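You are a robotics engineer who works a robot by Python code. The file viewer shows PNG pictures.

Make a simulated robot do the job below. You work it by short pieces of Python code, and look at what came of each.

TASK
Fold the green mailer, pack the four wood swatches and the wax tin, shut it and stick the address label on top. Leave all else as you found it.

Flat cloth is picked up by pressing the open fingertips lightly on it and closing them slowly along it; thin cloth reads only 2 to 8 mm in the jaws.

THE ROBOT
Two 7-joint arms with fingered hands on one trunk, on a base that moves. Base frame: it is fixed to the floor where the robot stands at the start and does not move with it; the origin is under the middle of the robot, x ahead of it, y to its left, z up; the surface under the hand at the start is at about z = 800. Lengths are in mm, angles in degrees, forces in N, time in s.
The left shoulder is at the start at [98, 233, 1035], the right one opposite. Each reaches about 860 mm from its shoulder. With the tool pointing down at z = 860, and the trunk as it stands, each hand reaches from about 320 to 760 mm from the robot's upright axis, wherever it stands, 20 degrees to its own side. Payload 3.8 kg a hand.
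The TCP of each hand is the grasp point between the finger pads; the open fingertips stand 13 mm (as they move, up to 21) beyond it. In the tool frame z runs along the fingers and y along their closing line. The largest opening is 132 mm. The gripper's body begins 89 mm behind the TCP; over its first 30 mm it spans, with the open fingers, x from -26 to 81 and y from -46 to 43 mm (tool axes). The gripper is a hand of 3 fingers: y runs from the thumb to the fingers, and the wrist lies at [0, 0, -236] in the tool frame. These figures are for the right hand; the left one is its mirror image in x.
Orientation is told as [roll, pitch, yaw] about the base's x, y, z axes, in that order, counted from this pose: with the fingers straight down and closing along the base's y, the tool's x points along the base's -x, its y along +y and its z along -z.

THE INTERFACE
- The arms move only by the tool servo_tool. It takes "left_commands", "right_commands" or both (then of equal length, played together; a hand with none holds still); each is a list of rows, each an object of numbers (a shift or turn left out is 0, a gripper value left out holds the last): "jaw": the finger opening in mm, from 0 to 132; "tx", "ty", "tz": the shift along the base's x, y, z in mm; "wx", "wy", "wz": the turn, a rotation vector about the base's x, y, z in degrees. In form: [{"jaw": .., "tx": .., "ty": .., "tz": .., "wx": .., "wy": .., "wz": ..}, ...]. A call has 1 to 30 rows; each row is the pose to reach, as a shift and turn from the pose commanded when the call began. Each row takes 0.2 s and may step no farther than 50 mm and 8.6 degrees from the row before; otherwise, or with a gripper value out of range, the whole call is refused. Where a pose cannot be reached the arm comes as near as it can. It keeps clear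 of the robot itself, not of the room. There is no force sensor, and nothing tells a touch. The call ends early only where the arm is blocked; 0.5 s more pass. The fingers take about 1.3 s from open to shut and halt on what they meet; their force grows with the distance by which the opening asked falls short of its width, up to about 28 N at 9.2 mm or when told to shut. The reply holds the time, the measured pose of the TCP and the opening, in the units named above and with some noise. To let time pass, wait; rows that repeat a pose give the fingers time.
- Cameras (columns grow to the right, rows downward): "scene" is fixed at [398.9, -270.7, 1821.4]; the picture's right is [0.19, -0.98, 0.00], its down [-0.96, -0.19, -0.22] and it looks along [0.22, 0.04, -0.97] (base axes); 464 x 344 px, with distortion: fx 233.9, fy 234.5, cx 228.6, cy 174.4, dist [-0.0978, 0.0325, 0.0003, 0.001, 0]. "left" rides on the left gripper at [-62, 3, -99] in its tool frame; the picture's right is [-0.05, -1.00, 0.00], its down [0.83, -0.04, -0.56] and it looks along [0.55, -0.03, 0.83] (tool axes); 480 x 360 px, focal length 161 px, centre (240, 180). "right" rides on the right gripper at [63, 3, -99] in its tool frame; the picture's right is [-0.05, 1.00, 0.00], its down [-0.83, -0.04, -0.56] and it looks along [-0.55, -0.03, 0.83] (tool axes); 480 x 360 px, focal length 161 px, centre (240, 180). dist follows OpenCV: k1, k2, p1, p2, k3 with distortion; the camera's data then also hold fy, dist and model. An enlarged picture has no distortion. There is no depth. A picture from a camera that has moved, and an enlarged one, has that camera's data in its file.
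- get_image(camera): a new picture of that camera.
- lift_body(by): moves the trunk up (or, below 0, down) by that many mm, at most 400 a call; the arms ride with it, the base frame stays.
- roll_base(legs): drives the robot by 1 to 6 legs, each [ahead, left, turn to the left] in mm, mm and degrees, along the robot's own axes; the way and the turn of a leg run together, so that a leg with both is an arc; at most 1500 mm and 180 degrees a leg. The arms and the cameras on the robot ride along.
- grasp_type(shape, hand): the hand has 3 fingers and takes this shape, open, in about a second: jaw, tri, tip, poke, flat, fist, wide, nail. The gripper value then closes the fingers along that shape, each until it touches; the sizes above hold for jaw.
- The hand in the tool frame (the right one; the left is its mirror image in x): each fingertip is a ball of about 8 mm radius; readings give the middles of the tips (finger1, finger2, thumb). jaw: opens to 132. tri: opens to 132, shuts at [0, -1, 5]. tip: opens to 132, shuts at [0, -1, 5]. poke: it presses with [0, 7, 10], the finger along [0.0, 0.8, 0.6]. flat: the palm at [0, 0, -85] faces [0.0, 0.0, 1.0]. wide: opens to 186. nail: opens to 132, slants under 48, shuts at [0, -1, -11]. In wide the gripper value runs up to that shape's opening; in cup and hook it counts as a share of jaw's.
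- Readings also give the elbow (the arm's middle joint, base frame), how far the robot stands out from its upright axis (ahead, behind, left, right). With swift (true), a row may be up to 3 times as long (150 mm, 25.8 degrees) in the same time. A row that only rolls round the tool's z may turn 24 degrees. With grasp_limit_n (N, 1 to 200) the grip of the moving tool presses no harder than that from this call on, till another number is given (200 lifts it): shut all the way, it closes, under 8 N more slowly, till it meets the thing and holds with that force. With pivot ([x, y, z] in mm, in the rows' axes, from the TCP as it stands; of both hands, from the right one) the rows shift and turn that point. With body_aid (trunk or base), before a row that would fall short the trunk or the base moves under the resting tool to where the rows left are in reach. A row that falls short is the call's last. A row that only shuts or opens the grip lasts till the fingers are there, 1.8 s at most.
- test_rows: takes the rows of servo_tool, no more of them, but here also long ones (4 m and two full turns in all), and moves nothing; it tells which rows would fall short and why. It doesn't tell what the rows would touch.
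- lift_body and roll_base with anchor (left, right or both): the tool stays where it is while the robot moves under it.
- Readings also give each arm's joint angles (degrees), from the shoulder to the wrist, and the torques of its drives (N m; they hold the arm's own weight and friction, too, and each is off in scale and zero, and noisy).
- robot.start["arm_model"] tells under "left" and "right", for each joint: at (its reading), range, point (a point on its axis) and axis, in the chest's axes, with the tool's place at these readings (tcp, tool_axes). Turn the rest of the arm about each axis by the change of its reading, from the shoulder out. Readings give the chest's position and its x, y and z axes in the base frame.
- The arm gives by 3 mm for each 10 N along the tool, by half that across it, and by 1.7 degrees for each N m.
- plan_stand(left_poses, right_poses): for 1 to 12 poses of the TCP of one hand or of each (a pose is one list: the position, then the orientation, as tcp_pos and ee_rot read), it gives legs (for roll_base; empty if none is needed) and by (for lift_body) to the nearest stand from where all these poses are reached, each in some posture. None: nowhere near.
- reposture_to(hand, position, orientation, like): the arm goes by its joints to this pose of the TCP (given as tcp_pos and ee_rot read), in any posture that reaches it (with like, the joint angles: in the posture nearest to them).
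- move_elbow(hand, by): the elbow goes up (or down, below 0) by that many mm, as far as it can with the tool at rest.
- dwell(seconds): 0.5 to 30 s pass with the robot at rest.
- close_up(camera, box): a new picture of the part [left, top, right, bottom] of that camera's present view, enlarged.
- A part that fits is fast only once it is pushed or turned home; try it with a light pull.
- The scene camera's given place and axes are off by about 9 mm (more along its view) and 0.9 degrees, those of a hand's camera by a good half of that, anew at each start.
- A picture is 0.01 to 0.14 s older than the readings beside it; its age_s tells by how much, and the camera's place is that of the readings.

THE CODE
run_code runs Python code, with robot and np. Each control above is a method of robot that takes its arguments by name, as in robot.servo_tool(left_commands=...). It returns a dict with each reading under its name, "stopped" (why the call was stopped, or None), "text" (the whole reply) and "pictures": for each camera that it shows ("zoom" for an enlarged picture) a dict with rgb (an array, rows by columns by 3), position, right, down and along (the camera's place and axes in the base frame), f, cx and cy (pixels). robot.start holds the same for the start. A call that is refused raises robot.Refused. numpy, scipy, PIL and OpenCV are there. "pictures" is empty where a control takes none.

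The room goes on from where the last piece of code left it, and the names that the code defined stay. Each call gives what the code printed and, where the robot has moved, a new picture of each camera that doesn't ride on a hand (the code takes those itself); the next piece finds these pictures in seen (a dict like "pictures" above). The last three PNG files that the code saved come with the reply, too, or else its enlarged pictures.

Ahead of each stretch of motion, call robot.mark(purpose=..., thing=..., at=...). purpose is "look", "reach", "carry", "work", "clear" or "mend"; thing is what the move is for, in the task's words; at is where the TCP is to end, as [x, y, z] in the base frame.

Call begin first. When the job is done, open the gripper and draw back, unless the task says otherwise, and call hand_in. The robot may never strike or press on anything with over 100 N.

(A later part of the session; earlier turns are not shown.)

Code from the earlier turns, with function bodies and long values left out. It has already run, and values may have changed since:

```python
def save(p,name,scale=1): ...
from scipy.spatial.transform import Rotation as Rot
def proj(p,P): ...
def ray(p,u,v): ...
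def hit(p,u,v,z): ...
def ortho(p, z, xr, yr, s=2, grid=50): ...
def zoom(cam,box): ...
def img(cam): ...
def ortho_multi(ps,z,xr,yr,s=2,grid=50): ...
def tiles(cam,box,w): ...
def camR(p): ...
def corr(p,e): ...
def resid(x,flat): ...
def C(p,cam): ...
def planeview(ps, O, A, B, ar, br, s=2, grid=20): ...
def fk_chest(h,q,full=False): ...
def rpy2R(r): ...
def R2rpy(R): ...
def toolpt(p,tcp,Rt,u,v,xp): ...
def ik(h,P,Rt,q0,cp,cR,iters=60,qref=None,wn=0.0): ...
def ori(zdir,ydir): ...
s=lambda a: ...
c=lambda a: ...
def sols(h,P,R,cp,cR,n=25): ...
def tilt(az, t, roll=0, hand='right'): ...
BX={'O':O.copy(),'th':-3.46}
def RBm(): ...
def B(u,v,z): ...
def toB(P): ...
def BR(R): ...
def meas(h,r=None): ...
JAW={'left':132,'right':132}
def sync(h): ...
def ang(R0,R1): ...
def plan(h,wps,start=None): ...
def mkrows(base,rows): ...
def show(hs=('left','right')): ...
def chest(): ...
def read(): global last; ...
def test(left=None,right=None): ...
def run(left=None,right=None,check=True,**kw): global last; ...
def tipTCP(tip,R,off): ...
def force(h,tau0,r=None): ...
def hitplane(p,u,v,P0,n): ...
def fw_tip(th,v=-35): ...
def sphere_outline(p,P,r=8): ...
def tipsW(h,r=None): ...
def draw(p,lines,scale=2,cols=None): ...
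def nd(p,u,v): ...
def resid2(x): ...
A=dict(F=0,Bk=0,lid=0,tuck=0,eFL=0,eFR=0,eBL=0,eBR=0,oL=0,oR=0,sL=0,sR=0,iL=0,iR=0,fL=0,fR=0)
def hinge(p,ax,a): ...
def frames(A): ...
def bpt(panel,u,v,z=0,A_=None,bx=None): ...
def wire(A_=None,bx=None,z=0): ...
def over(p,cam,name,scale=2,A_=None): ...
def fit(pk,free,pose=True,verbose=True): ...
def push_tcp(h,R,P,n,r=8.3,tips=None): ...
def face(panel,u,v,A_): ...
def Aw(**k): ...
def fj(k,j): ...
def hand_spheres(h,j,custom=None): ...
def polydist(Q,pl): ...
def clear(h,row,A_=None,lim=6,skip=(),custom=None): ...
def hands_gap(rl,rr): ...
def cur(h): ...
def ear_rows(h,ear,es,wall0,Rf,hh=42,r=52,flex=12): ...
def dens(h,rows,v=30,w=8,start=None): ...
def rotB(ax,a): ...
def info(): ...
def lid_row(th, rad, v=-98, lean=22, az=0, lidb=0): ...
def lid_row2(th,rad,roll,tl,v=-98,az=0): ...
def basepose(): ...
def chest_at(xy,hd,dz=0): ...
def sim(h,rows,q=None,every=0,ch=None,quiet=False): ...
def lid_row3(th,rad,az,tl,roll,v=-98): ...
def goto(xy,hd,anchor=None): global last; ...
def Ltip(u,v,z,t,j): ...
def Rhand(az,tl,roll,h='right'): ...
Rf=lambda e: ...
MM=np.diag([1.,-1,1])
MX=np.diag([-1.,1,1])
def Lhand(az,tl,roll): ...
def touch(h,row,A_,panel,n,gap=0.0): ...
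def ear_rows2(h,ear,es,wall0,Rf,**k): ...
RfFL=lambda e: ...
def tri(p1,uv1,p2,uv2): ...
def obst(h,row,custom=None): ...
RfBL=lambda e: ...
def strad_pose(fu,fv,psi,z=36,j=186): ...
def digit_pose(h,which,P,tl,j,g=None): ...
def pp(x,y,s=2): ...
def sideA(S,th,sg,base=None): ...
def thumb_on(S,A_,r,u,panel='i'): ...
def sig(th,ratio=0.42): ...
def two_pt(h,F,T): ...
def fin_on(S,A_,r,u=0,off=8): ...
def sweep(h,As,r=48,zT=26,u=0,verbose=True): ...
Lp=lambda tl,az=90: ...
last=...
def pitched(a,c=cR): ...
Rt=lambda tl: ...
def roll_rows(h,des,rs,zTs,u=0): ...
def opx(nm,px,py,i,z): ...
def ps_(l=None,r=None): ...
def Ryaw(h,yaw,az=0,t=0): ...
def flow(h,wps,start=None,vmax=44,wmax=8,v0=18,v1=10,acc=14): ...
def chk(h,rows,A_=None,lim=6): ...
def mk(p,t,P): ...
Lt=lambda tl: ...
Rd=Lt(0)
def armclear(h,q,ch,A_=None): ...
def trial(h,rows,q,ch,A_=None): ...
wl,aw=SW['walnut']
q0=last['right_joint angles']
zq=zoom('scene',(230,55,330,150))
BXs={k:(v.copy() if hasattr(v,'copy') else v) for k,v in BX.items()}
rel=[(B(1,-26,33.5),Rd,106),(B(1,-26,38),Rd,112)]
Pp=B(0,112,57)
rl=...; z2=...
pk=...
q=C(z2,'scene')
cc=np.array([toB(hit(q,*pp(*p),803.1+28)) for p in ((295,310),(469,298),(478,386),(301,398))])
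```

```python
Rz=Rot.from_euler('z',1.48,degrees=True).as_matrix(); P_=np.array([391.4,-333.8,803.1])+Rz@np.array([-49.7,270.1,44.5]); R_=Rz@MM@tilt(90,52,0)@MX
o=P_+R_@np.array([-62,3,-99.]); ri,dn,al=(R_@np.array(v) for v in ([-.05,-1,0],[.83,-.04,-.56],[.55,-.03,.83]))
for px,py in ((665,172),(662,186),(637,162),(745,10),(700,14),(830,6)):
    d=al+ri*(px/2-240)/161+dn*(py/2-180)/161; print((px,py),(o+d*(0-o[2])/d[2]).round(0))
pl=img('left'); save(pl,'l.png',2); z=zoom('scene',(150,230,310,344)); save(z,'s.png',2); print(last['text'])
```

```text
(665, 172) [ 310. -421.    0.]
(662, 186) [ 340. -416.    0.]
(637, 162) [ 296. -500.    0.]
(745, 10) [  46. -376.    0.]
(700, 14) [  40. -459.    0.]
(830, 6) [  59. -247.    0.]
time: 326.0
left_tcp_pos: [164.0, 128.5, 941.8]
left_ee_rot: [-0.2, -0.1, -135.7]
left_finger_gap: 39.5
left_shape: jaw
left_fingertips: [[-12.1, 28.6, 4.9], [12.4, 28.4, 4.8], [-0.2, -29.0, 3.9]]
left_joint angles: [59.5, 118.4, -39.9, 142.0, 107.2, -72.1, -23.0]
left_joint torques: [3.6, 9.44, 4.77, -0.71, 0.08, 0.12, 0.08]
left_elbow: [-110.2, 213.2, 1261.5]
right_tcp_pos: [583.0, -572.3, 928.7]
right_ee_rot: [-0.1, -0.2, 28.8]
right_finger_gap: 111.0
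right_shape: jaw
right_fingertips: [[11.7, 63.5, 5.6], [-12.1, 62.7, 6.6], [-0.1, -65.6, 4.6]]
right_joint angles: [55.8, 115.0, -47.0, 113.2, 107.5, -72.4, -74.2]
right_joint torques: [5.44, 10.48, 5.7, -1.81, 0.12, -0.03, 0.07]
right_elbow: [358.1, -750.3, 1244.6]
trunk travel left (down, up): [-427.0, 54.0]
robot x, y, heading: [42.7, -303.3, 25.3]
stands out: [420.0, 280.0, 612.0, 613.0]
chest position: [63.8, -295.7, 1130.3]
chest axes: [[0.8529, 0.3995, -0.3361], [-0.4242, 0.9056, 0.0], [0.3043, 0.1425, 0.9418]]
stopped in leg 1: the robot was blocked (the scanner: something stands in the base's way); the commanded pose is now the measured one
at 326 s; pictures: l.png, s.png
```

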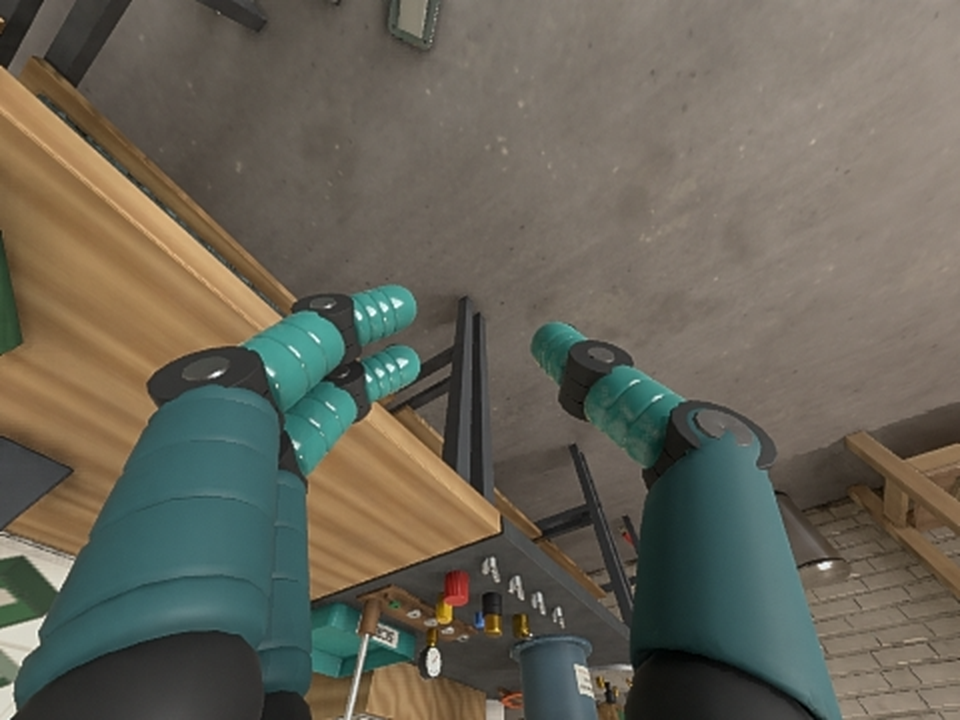

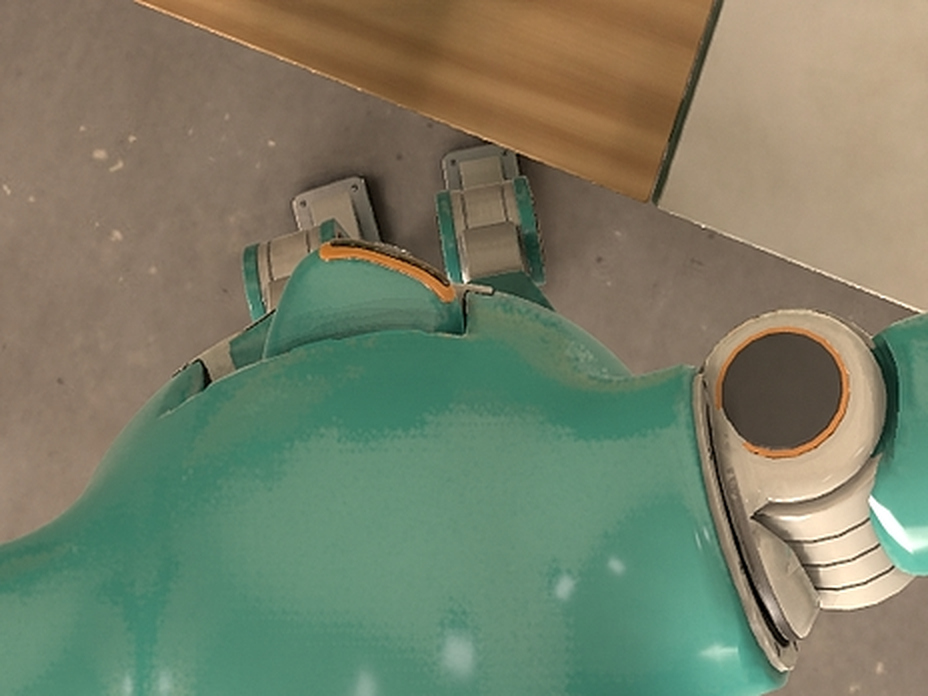

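```python
b_,h_=basepose(); ch_=chest_at(b_[:2],50); e_w=np.array([c(aw),s(aw),0])
Pw=np.array([*wl[:2],814.0])+20*e_w; Rw=Ryaw('right',aw-180,aw-180,3); print(Pw)
st=cur('right'); r1=plan('right',[(Pw+[-30,-10,50],Rw,68,40),(Pw,Rw,68,40)],start=st); q,e,m,wc=trial('right',r1,last['right_joint angles'],ch_); print('walnut',e,m,q.round(0),wc)
last=robot.roll_base(legs=[[0.0,0.0,float(50-h_)]],anchor='right'); info(); sync('left'); sync('right'); show()
```

```text
[ 874.83856659 -433.86514752  814.        ]
walnut 0.0 1 [ 66.  86. -69.  41. 109. -72. -49.] (136, 'fore', 'fR', array([ 580., -494., 1121.]), 9)
['time: 329.0', 'trunk travel left (down, up): [-427.0, 54.0]', 'robot x, y, heading: [45.6, -304.3, 42.6]', 'stands out: [345.0, 280.0, 612.0, 639.0]', 'chest position: [60.0, -289.0, 1130.3]', 'chest axes: [[0.6956, 0.6349, -0.3361], [-0.6741, 0.7386, 0.0], [0.2482, 0.2266, 0.9418]]', 'cut short: leg 1']
left box [-306.9  452.   138. ] err [0. 0. 0.] ang 0.0 gap 39.5 q [ 60. 118. -40. 142. 107. -72. -23.] tips [[-12.1, 28.6, 4.9], [12.4, 28.4, 4.8], [-0.2, -29.0, 3.9]]
right box [  13.3 -395.7  124. ] err [0. 0. 0.] ang 0.0 gap 111.0 q [ 56. 144. -78. 121. 124. -50. -92.] tips [[11.7, 63.5, 5.6], [-12.1, 62.7, 6.6], [-0.1, -65.6, 4.6]]
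at 329 s; pictures: scene
```

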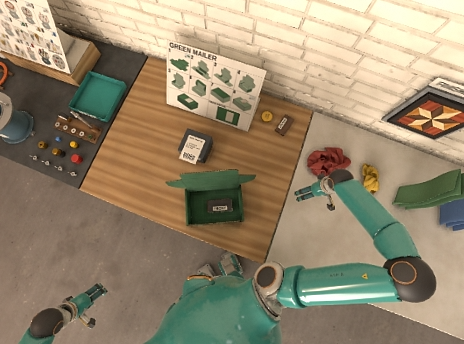

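```python
Pw=np.array([*wl[:2],814.6])+21*e_w; Rw=Ryaw('right',aw-180,aw-180,4)
rr=flow('right',[([720,-500,905],Ryaw('right',0,0,6),80),(Pw+[-14,-4,42],Ryaw('right',aw-180,aw-180,6),68)],v1=16)
sim('right',rr+[(Pw,Rw,68)],every=3); print(test(right=rr+[(Pw,Rw,68)]))
mk('reach','walnut wood swatch',Pw)
if run(right=rr):
    pr=img('right'); qr=C(pr,'right'); n_w=np.array([-e_w[1],e_w[0],0]); chs=np.array([np.array([*wl[:2],809.5])+a*50*e_w+b*25*n_w for a,b in ((1,1),(1,-1),(-1,-1),(-1,1),(1,1))])
    ci=lambda z_: np.array([[915+26*c(a),-352+26*s(a),z_] for a in range(0,361,15)])
    draw(pr,[proj(qr,chs),proj(qr,ci(800.3)),proj(qr,ci(816))],2).save('r.png'); print(last['right_elbow'])
```

```text
0 [ 65. 141. -81. 119. 118. -55. -84.] 0.0 6
3 [ 65. 125. -73. 105. 111. -59. -57.] 0.0 22
6 [ 67. 103. -65.  79. 102. -70. -41.] 0.0 44
9 [ 74.  83. -64.  50.  95. -77. -40.] 0.0 38
right n 11 worst err, margin [0.  5.7] end q [ 75.  73. -63.  32.  95. -77. -50.]
True
right box [ 321.5 -341.7   53.5] err [0.3 0.7 0. ] ang 0.5 gap 65.2 q [ 67.  81. -48.  49.  86. -82. -41.] tips [[12.8, 40.1, 4.5], [-12.3, 39.9, 5.3], [0.1, -41.8, 4.2]]
[559.9, -536.3, 1112.6]
at 331 s; pictures: scene, r.png
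```

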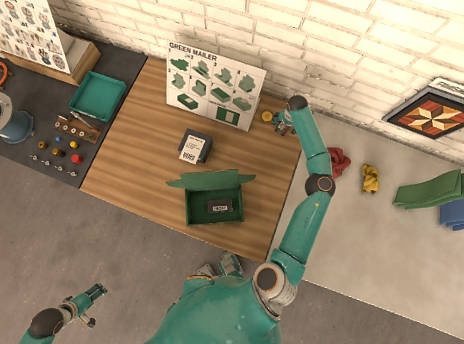

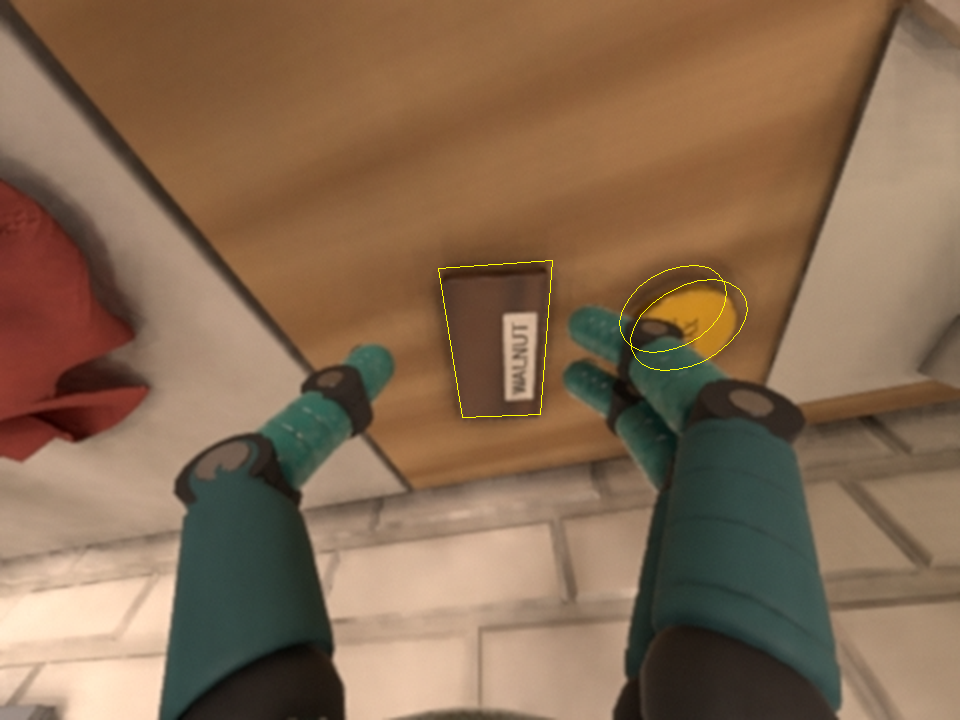

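```python
zt=zoom('right',(300,120,390,190)); qt=C(zt,'right'); draw(zt,[proj(qt,ci(800.3)),proj(qt,ci(816))],2).save('t.png')
Pw=Pw-1.5*e_w
rr=flow('right',[(Pw+[-2,-1,18],Rw,68),(Pw,Rw,66)],v1=6)
if run(right=rr):
    run(right=[(Pw,Rw,0)]*4,grasp_limit_n=8); pr=img('right'); save(pr,'r.png',2); print((tipsW('right')).round(1))
```

```text
right box [ 336.2 -342.5   12.8] err [-0.7  1.1  1.3] ang 0.3 gap 65.9 q [ 71.  71. -48.  32.  84. -80. -50.] tips [[12.2, 40.9, 4.7], [-11.9, 40.6, 5.0], [0.1, -41.8, 4.2]]
right box [ 336.  -342.5   13.1] err [-0.8  1.   1.6] ang 0.3 gap 45.4 q [ 71.  71. -48.  32.  84. -80. -50.] tips [[11.9, 32.2, 5.2], [-11.7, 30.5, 5.6], [0.5, -31.0, 4.1]]
[[ 875.7 -399.1  810.3]
 [ 896.9 -409.6  811.6]
 [ 862.3 -461.9  812. ]]
at 335 s; pictures: scene, t.png, r.png
```

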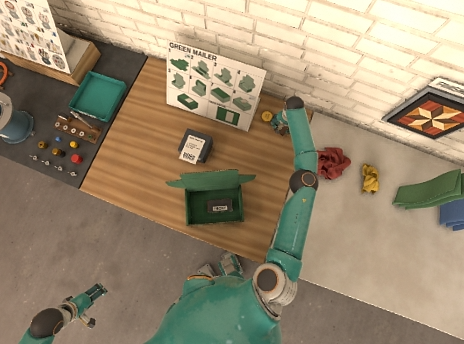

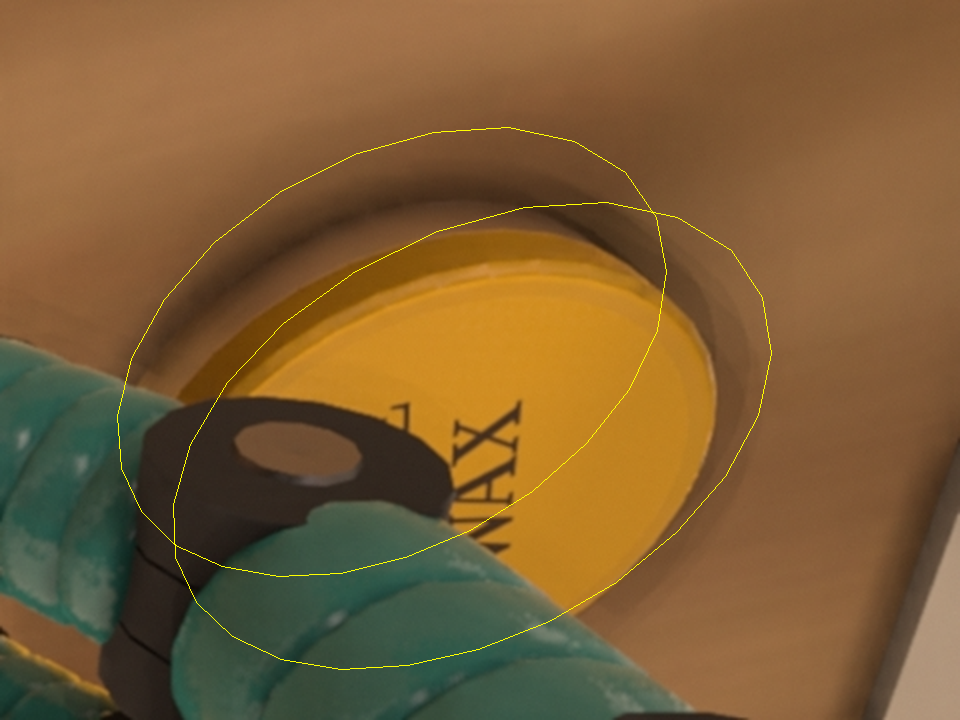

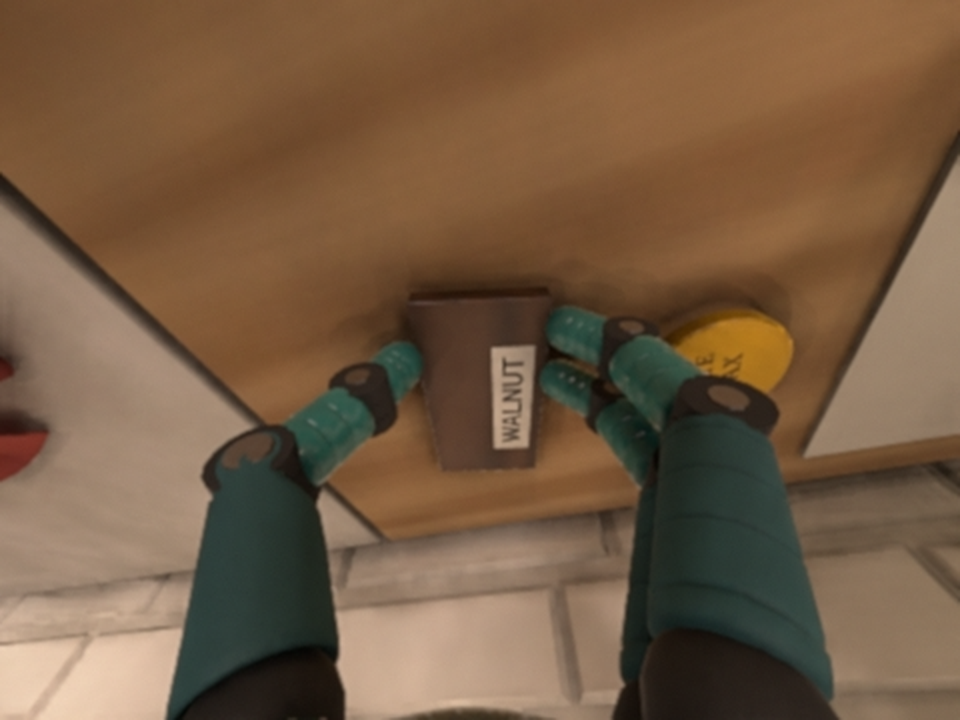

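```python
thb=BX['th']; Rd=Ryaw('right',thb-90,thb-90,4); Pd=B(1,-1,43.5)
Ry=lambda y_,t=4: Ryaw('right',y_,y_,t)
rr=flow('right',[(Pw+[-12,-2,14],None,0),([720,-455,834],Ry(-38),0),([585,-450,848],Ry(-58),0),(B(6,-205,98),Rd,0),(B(2,-80,112),Rd,0),(B(1,-6,85),Rd,0),(Pd,Rd,0)],v0=8,v1=6,vmax=48)
chk('right',[(P,R,50) for P,R,j in rr],lim=10); print(len(rr),trial('right',rr,last['right_joint angles'],chest()))
k=[i for i,r in enumerate(rr) if r[0][0]<660][0]; print(test(right=rr))
```

```text
0 [ 870. -435.  822.] 50 {'table': ('f1tip', 7.9)} {}
24 (array([ 82.86828429,  69.70685089, -67.20740602, 128.68201716,
        83.21023579, -88.85993737, 103.58738205]), np.float64(0.0), 4, (31, 'fore', 'tuck', array([ 575., -457., 1112.]), 23))
True
at 335 s; pictures: scene
```

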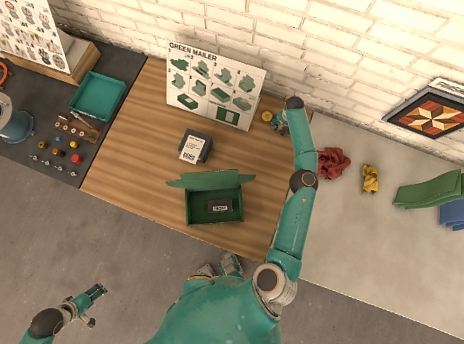

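```python
mk('carry','walnut wood swatch into the mailer',Pd)
if run(right=rr[:k],grasp_limit_n=5):
    pr=img('right'); save(pr,'r0.png',2); print(armclear('right',last['right_joint angles'],chest()))
    if last['right_finger_gap']>43.5:
        run(right=rr[k:]); print(armclear('right',last['right_joint angles'],chest()))
        pr=img('right'); save(pr,'r.png',2)
```

```text
right box [ 139.1 -306.8   37.5] err [ 1.1 -1.2  3.7] ang 0.5 gap 0.1 q [ 41. 111. -48. 107.  99. -60.  12.] tips [[12.0, 4.9, 5.5], [-11.9, 4.8, 4.8], [-0.1, -4.3, 4.1]]
(106, 'fore', 'fR', array([ 489., -636., 1222.]))
at 337 s; pictures: scene, r0.png
```

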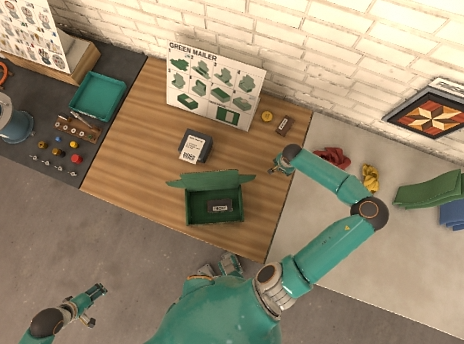

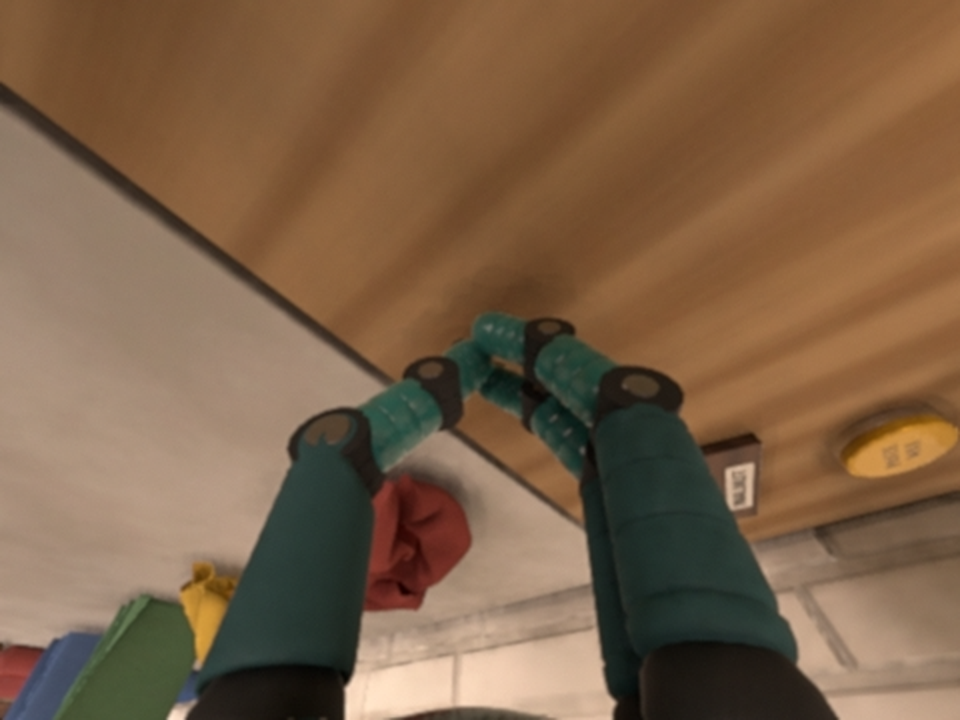

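```python
zw=zoom('scene',(262,108,302,138)); ortho_multi([C(zw,'scene')],809.5,(820,960),(-490,-320),s=4,grid=20).save('o.png')
mk('mend','walnut wood swatch: regrip by its ends',[857,-427,796])
last=robot.grasp_type(shape='wide',hand='right'); JAW['right']=186; show(['right'])
```

```text
right box [ 139.3 -306.4   37.7] err [ 1.2 -0.8  3.9] ang 0.4 gap 149.0 q [ 41. 111. -48. 106.  99. -60.  12.] tips [[12.5, 93.5, -6.7], [-11.1, 93.8, -5.7], [-0.1, -95.8, -9.0]]
at 338 s; pictures: scene, o.png
```

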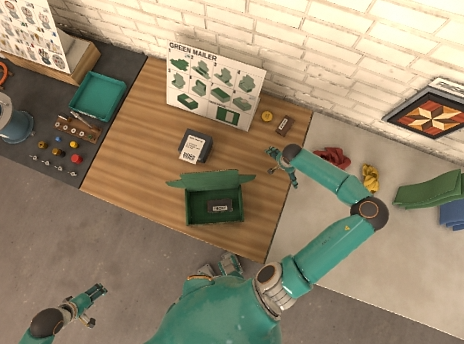

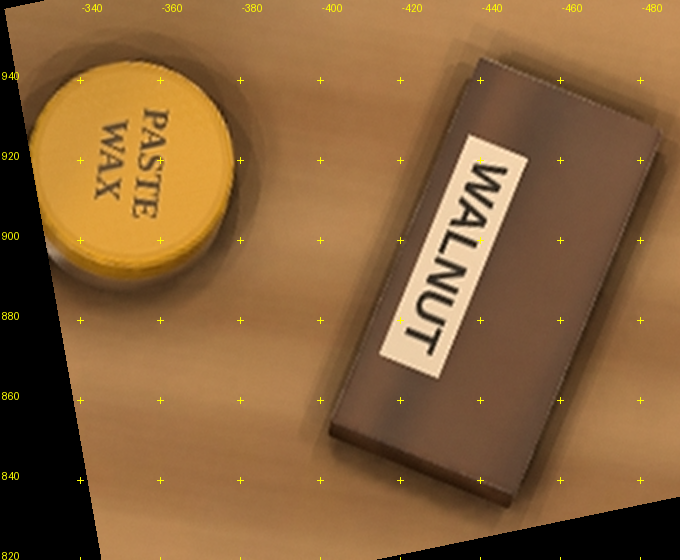

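```python
Wc=np.array([891.5,-444,0]); Rw=Ryaw('right',68); d_=-e_w   # d_ points to the far end
P1=Wc+d_*(50+8+9-102)+[0,0,796.5]; print(P1)
rr=flow('right',[([760,-445,865],Ryaw('right',10),186),(P1+[-12,2,38],Ryaw('right',60),186),(P1+[0,0,16],Rw,186),(P1,Rw,186)],v1=6,wmax=8.3)
P2=P1-d_*42
r2=plan('right',[(P2,Rw,186,11)],start=rr[-1]); sim('right',rr+r2,every=4); print(len(rr),test(right=rr+r2))
if test(right=rr+r2) and run(right=rr,grasp_limit_n=14):
    pr=img('right'); save(pr,'r0.png',2); print(tipsW('right').round(1))
```

```text
[ 859.04851676 -430.88888886  796.5       ]
0 [ 41. 111. -48. 105. 100. -60.   7.] 0.0 36
4 [ 45. 105. -45.  93. 103. -69. -32.] 0.0 42
8 [ 53.  94. -43.  75.  98. -80. -72.] 0.0 35
12 [  65.   81.  -47.   51.   91.  -84. -115.] 0.0 31
16 [  71.   70.  -51.   29.   88.  -81. -142.] 0.0 27
20 [  61.   79.  -50.   55.   92.  -78. -127.] 0.0 37
right n 21 worst err, margin [ 0.  26.9] end q [  61.   79.  -50.   55.   92.  -78. -127.]
17 True
right box [ 323.3 -334.2   -6.2] err [1.1 1.7 0.4] ang 0.2 gap 185.8 q [  71.   67.  -48.   25.   84.  -82. -144.] tips [[12.0, 102.7, -13.2], [-12.0, 102.1, -12.7], [-0.2, -101.8, -15.6]]
[[ 760.  -401.5  810.5]
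 [ 769.6 -379.5  809.9]
 [ 954.1 -467.1  812.1]]
at 342 s; pictures: scene, r0.png
```

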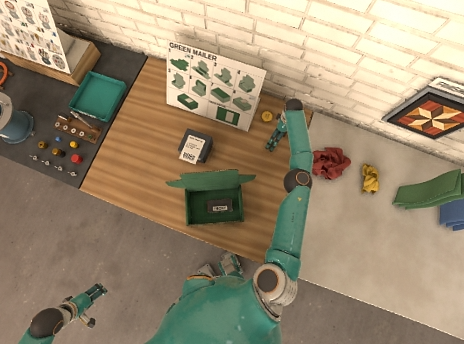

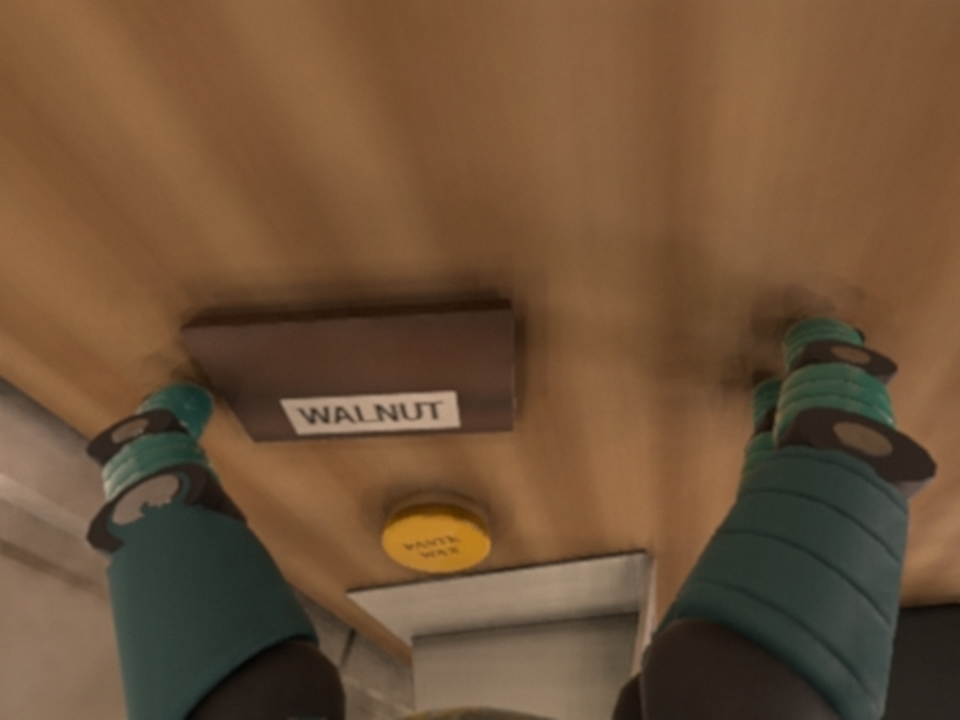

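```python
n_w=np.array([-d_[1],d_[0],0]); P1b=P1-1.5*n_w+[0,0,-0.8]; P2=P1b-d_*50
rr=plan('right',[(P1b-d_*7,Rw,186,8),(P2,Rw,186,11)])
Wc2=P2+d_*44.5; Wc2[2]=0
rr+=[(P2+d_*4+[0,0,8],Rw,186),(P2+d_*18+[0,0,22],Rw,170),(P2+d_*34+[0,0,31],Rw,150),(Wc2+[0,0,829],Rw,132),(Wc2+[0,0,829],Rw,122),(Wc2+[0,0,828],Rw,122)]
if run(right=rr):
    pr=img('right'); qr=C(pr,'right'); chs=np.array([np.array([*Wc2[:2],809.5])+a*50*d_+b*25*n_w for a,b in ((1,1),(1,-1),(-1,-1),(-1,1),(1,1))])
    draw(pr,[proj(qr,chs)],2).save('r.png')
```

```text
right box [ 318.3 -333.8   25.7] err [ 1.3 -0.2  0.8] ang 0.2 gap 121.0 q [  69.   73.  -45.   36.   84.  -85. -138.] tips [[12.3, 69.3, 5.2], [-12.5, 68.9, 5.2], [-0.1, -69.8, 4.8]]
at 346 s; pictures: scene, r.png
```

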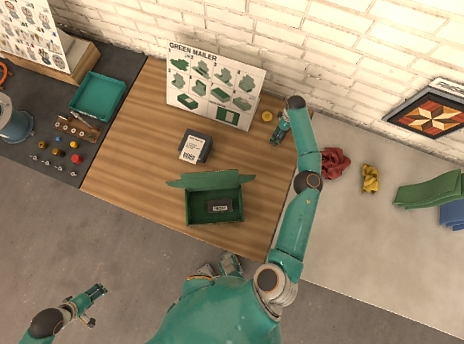

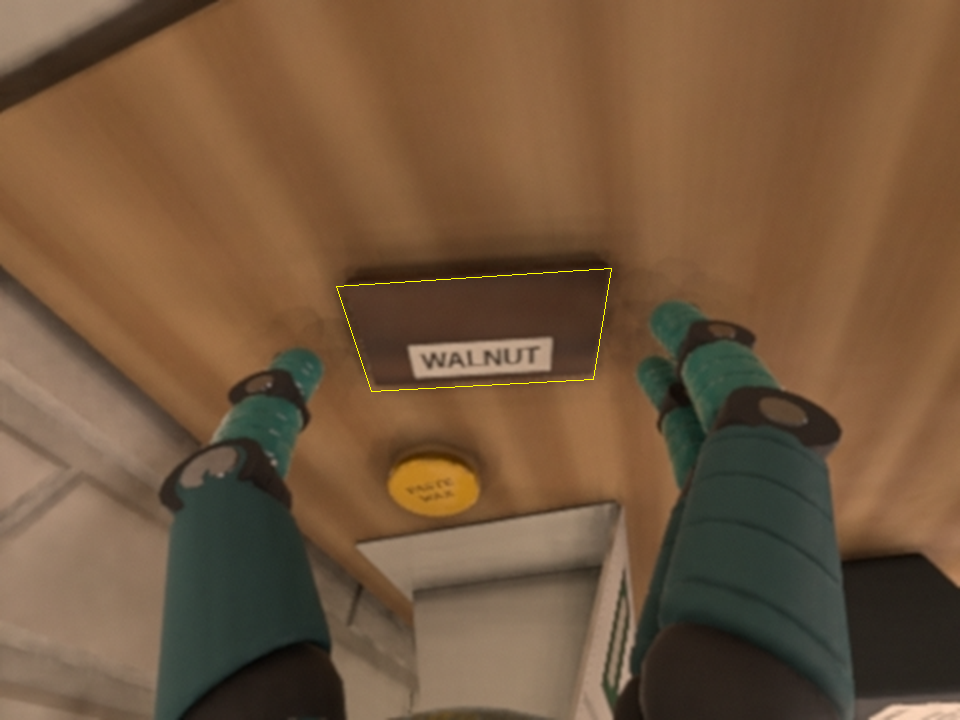

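```python
Pw=Wc2+[0,0,812.6]
if run(right=[(Wc2+[0,0,819],Rw,120),(Pw,Rw,118)]):
    run(right=[(Pw,Rw,0)]*3+[(Pw+[0,0,0.4],Rw,0)]*2,grasp_limit_n=14); print(tipsW('right').round(1))
    pr=img('right'); save(pr,'r0.png',2)
    thb=BX['th']; Rd=Ryaw('right',thb); Pd=B(1,-22,28.1+meas('right')[0][2]-800.3-0.5)
    rr=flow('right',[(Pw+[-12,-2,14],None,0),([720,-445,832],Ryaw('right',48),0),([590,-445,846],Ryaw('right',30),0),(B(8,-215,98),Rd,0),(B(2,-100,112),Rd,0),(B(1,-27,85),Rd,0),(Pd,Rd,0)],v0=8,v1=6,vmax=48)
    chk('right',[(P,R,100) for P,R,j in rr],lim=10); print(len(rr),trial('right',rr,last['right_joint angles'],chest()),test(right=rr))
```

```text
right box [ 317.9 -334.3   10.2] err [ 1.  -0.7  0.7] ang 0.2 gap 117.7 q [  68.   72.  -45.   35.   84.  -84. -139.] tips [[12.5, 63.6, 6.6], [-12.4, 65.4, 6.6], [-0.6, -64.5, 5.2]]
right box [ 317.7 -334.4   11.3] err [ 0.7 -0.7  1.4] ang 0.2 gap 97.1 q [  68.   72.  -45.   34.   84.  -84. -139.] tips [[11.8, 55.5, 6.6], [-11.8, 56.1, 5.6], [0.0, -56.2, 4.7]]
[[ 798.4 -420.7  807.9]
 [ 806.8 -398.6  808.9]
 [ 906.3 -451.9  809.6]]
0 [ 848. -431.  820.] 100 {'table': ('f1tip', 7.1)} {}
23 (array([ 72.08112041,  74.51234319, -57.76879593, 132.18156579,
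        80.76203151, -87.08783165,   9.65338594]), np.float64(0.0), 5, (41, 'fore', 'tuck', array([ 566., -502., 1099.]), 21)) True
at 348 s; pictures: scene, r0.png
```

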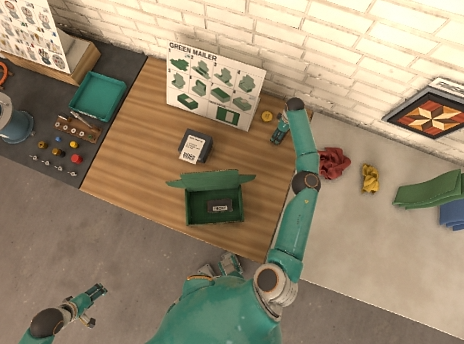

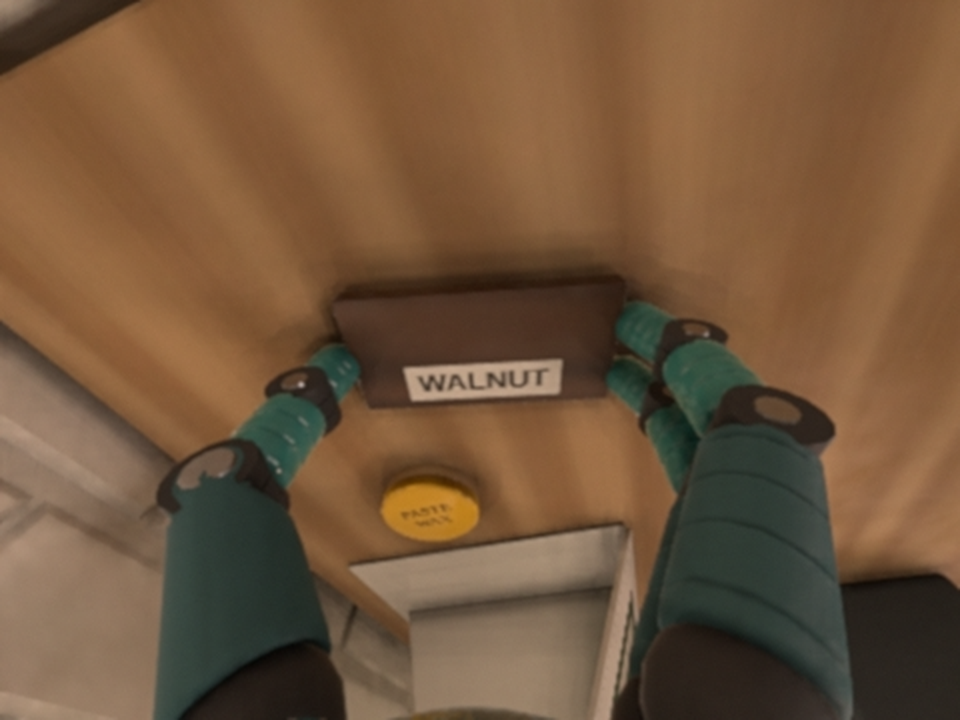

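```python
k=[i for i,r in enumerate(rr) if r[0][0]<660][0]
mk('carry','walnut wood swatch into the mailer',Pd)
if run(right=rr[:k],grasp_limit_n=7):
    pr=img('right'); save(pr,'r0.png',2)
    if last['right_finger_gap']>92:
        run(right=rr[k:]); print(armclear('right',last['right_joint angles'],chest()))
        pr=img('right'); save(pr,'r.png',2)
```

```text
right box [ 140.4 -295.2   33.1] err [0.  1.2 0.9] ang 0.2 gap 95.9 q [ 37. 110. -44. 104. 104. -60. -79.] tips [[11.9, 56.1, 4.7], [-11.8, 56.0, 4.3], [0.2, -56.8, 4.8]]
right box [  3.1 -19.7  42.4] err [2.1 2.3 0.7] ang 0.2 gap 95.9 q [ 62.  69. -43. 132.  78. -97.   8.] tips [[11.9, 56.1, 4.7], [-11.8, 56.0, 4.3], [0.2, -56.8, 4.8]]
(38, 'fore', 'tuck', array([ 561., -500., 1053.]))
at 353 s; pictures: scene, r0.png, r.png
```

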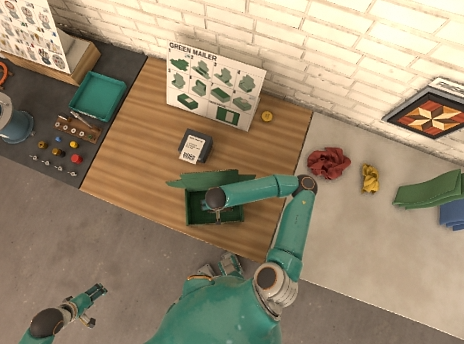

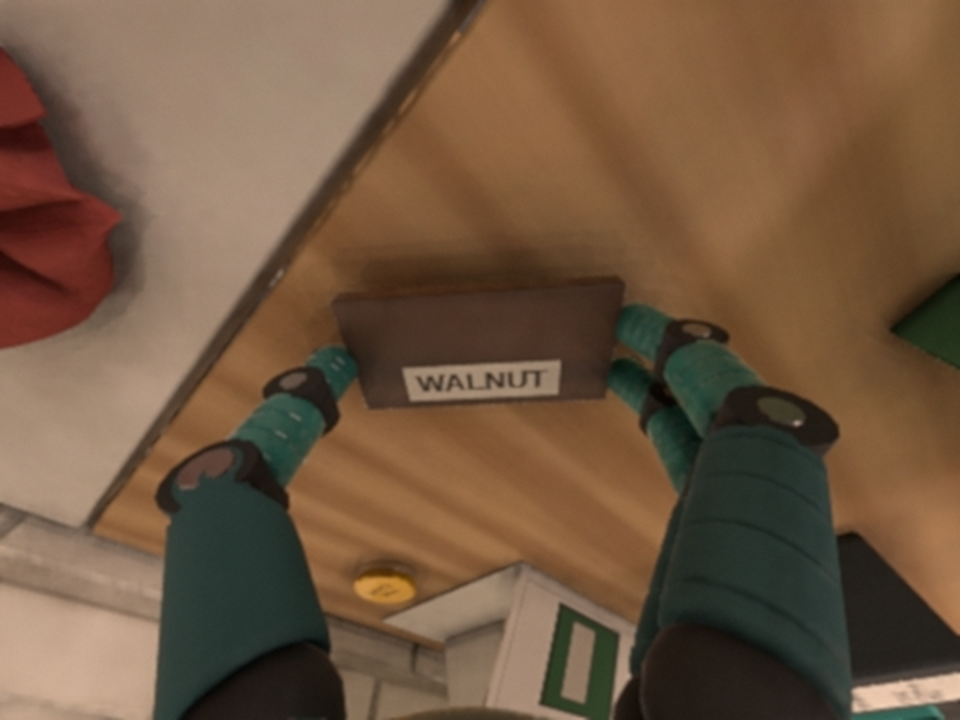

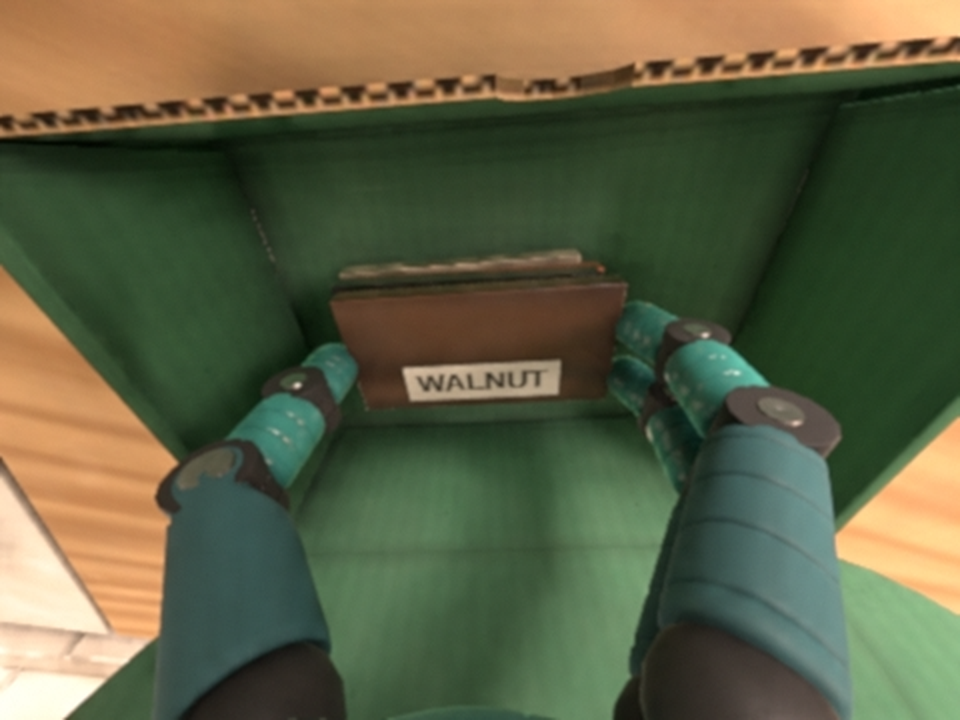

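```python
qt=C(zt,'right'); Pb=hit(qt,*pp(330,225),800.3); d=ray(qt,*pp(400,290)); o=qt['position']; s_=((Pb-o)[:2]@d[:2])/(d[:2]@d[:2]); print('tin near bottom, top',Pb.round(1),(o+s_*d).round(1))
rel=[(B(1,-21,43),Rd,108),(B(1,-21,47),Rd,114)]
rr=rel+flow('right',[(B(1,-25,82),None,114),(B(2,-100,112),None,114),(B(8,-215,108),None,114),([620,-440,885],Ryaw('right',8,0,4),120)],start=rel[-1],v1=22)
chk('right',rr,lim=6)
Pt=np.array([917.5,-353,818.3]); Rtn=Ryaw('right',0,0,18)
mk('reach','wax tin',Pt)
if run(right=rr,grasp_limit_n=200):
    last=robot.grasp_type(shape='jaw',hand='right'); JAW['right']=132
    rr=flow('right',[([760,-405,870],Ryaw('right',0,0,12),80),(Pt+[-18,-4,40],Ryaw('right',0,0,18),68)],v1=14)
    sim('right',rr+[(Pt,Rtn,68)],every=3)
    if test(right=rr+[(Pt,Rtn,68)]) and run(right=rr):
        pr=img('right'); qr=C(pr,'right'); ci=lambda z_: np.array([[917.5+25.5*c(a),-353+25.5*s(a),z_] for a in range(0,361,15)])
        zt2=zoom('right',(190,115,300,200)); qt=C(zt2,'right'); draw(zt2,[proj(qt,ci(800.3)),proj(qt,ci(814))],2).save('t.png'); save(pr,'r.png',2)
```

```text
tin near bottom, top [ 895.4 -354.9  800.3] [ 895.3 -354.6  813.7]
right box [  91.8 -277.2   83.5] err [ 1.3 -0.9  1.6] ang 0.2 gap 119.7 q [ 40. 125. -48. 121. 106. -53. -37.] tips [[12.2, 67.7, 4.8], [-12.3, 68.5, 4.2], [-0.3, -68.9, 3.9]]
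0 [ 43. 122. -49. 119. 103. -54. -36.] 0.0 25
3 [ 46. 103. -41.  98.  91. -66. -33.] 0.0 44
6 [ 62.  82. -43.  67.  77. -74. -46.] 0.0 41
9 [ 72.  67. -47.  39.  72. -69. -59.] 0.0 37
right n 10 worst err, margin [ 0. 25.] end q [ 72.  67. -47.  39.  72. -69. -59.]
right box [ 382.6 -272.    56.3] err [0.5 4.6 1.1] ang 0.3 gap 63.4 q [ 69.  73. -41.  52.  70. -75. -53.] tips [[12.5, 39.5, 4.3], [-11.8, 38.7, 5.1], [0.3, -41.0, 3.3]]
at 360 s; pictures: scene, t.png, r.png
```

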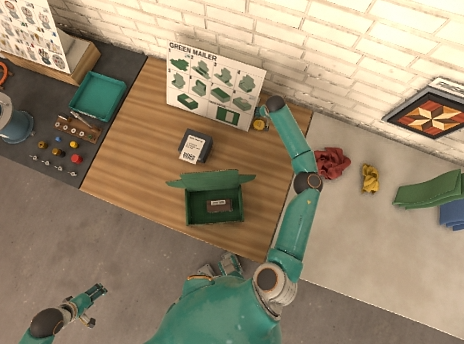

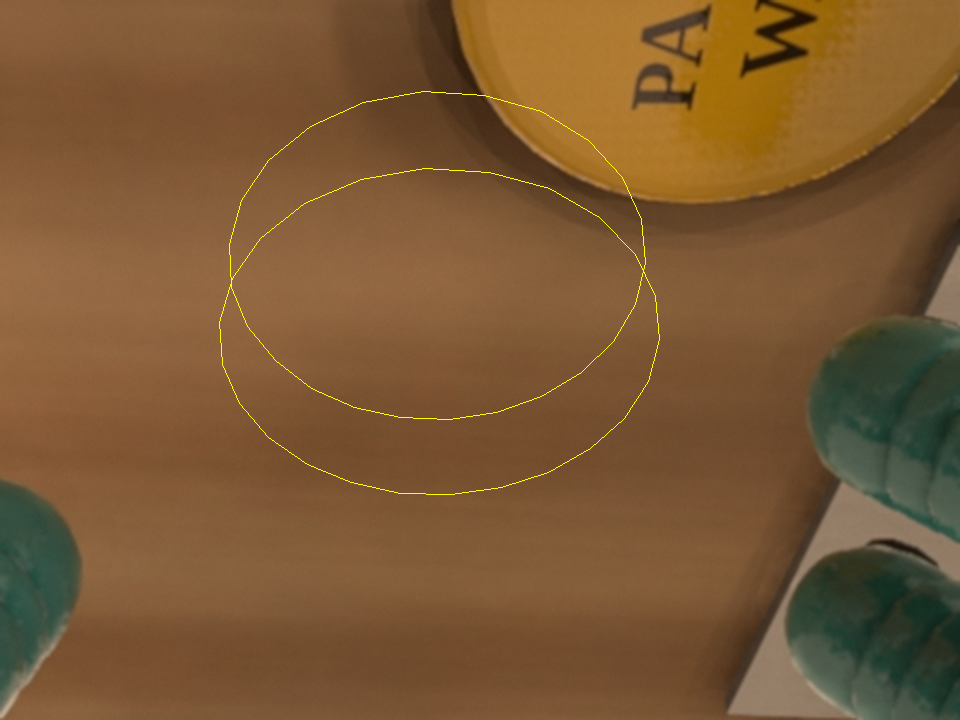

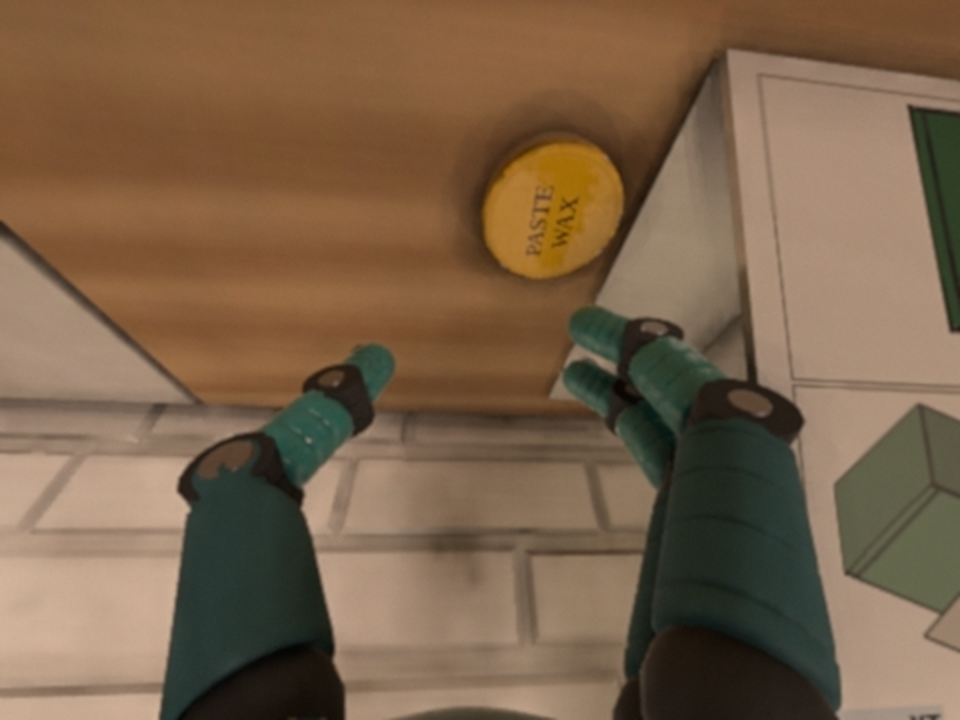

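```python
zs_=zoom('scene',(236,100,290,140)); qs=C(zs_,'scene'); ortho_multi([qs],814,(790,950),(-400,-240),s=4,grid=20).save('o.png')
zt2=zoom('right',(230,10,400,150)); qt=C(zt2,'right'); ortho_multi([qt],814,(790,950),(-400,-240),s=4,grid=20).save('o2.png')
for p in ((722,55),(549,398)): print('foot',hit(qr,*pp(*p),801).round(1))
qq=C(zq,'scene'); 
for a,b in (((224,566),(727,49)),): print(tri(qq,pp(*a),qr,pp(*b)))
# poster's right edge: line seen from the scene and the right camera
def plane(q,a,b): n=np.cross(ray(q,*pp(*a)),ray(q,*pp(*b))); return n/np.linalg.norm(n),q['position']
n1,o1=plane(qq,(226,566),(361,129)); n2,o2=plane(qr,(726,50),(752,380))
for z_ in (802,860,930,1000,1050):
    xy=np.linalg.solve(np.array([n1[:2],n2[:2]]),[n1@o1-n1[2]*z_,n2@o2-n2[2]*z_]); print(z_,xy.round(1))
```

```text
foot [ 830.6 -275.4  801. ]
foot [1021.6 -306.6  801. ]
(array([ 828.10286669, -275.73758612,  801.77186772]), np.float64(2.4284869167427057))
802 [ 826.1 -277.4]
860 [ 860.5 -282.7]
930 [ 902.  -289.2]
1000 [ 943.5 -295.6]
1050 [ 973.2 -300.2]
at 360 s; pictures: o.png, o2.png
```

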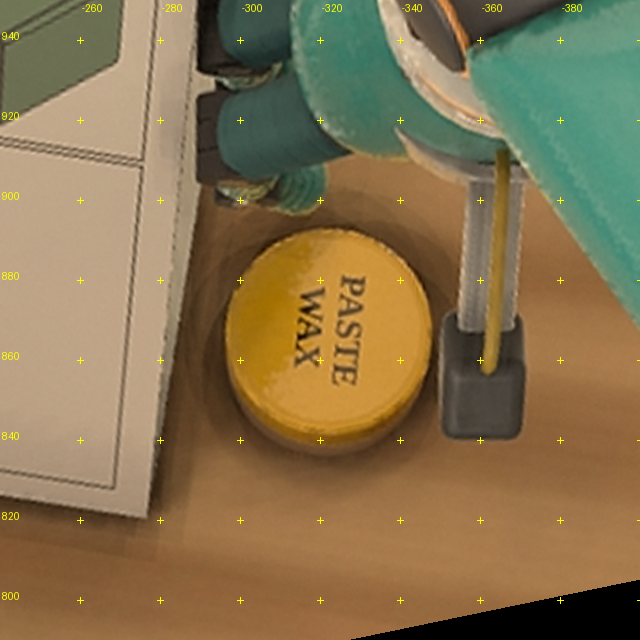

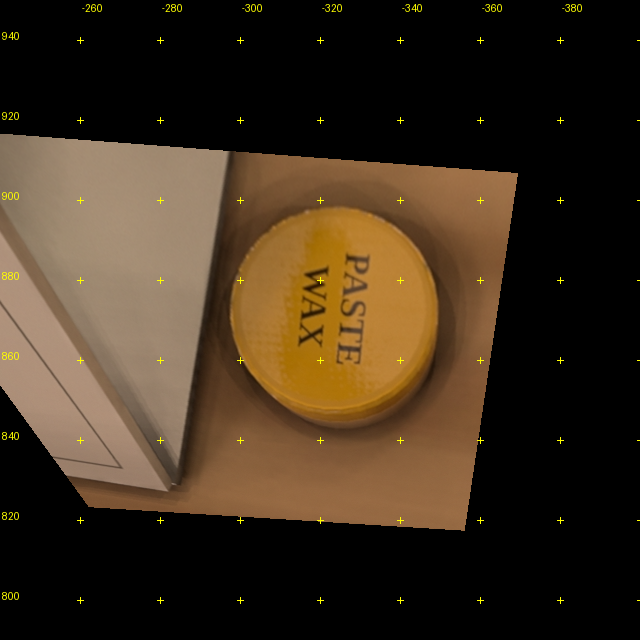

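```python
import inspect
ps=img('scene'); pr=img('right')
save(ps,'a.png',2); save(pr,'b.png',2)
uv=proj(C(ps,'scene'),[869,-322,810]); print(uv)
z=zoom('scene',[uv[0]-38,uv[1]-28,uv[0]+38,uv[1]+28]); save(z,'c.png',2)
print(last['text'])
```

```text
[258.91178994 124.46175717]
time: 359.5
left_tcp_pos: [31.2, 144.4, 941.1]
left_ee_rot: [-0.2, 0.0, -118.5]
left_finger_gap: 39.5
left_shape: jaw
left_fingertips: [[-12.1, 28.6, 4.9], [12.4, 28.4, 4.8], [-0.2, -29.0, 3.9]]
left_joint angles: [59.5, 118.4, -39.8, 142.0, 107.2, -72.0, -23.0]
left_joint torques: [3.35, 9.61, 4.61, -0.77, 0.07, 0.17, 0.04]
left_elbow: [-256.3, 144.4, 1261.3]
right_tcp_pos: [898.7, -352.4, 859.4]
right_ee_rot: [0.2, -17.9, 0.1]
right_finger_gap: 63.4
right_shape: jaw
right_fingertips: [[12.5, 39.5, 4.3], [-11.8, 38.7, 5.1], [0.3, -41.0, 3.3]]
right_joint angles: [68.8, 73.0, -40.9, 52.2, 70.5, -75.0, -53.4]
right_joint torques: [12.02, 12.0, 4.89, 1.09, -0.13, 0.3, 0.12]
right_elbow: [566.9, -499.8, 1090.6]
right joints allow a turn about the tool's z of: [230.0, -120.0]
trunk travel left (down, up): [-427.0, 54.0]
robot x, y, heading: [45.6, -304.3, 42.6]
stands out: [652.0, 280.0, 612.0, 665.0]
chest position: [61.4, -288.7, 1131.1]
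chest axes: [[0.6956, 0.6348, -0.3363], [-0.6741, 0.7386, 0.0], [0.2484, 0.2267, 0.9417]]
at 360 s; pictures: a.png, b.png, c.png
```

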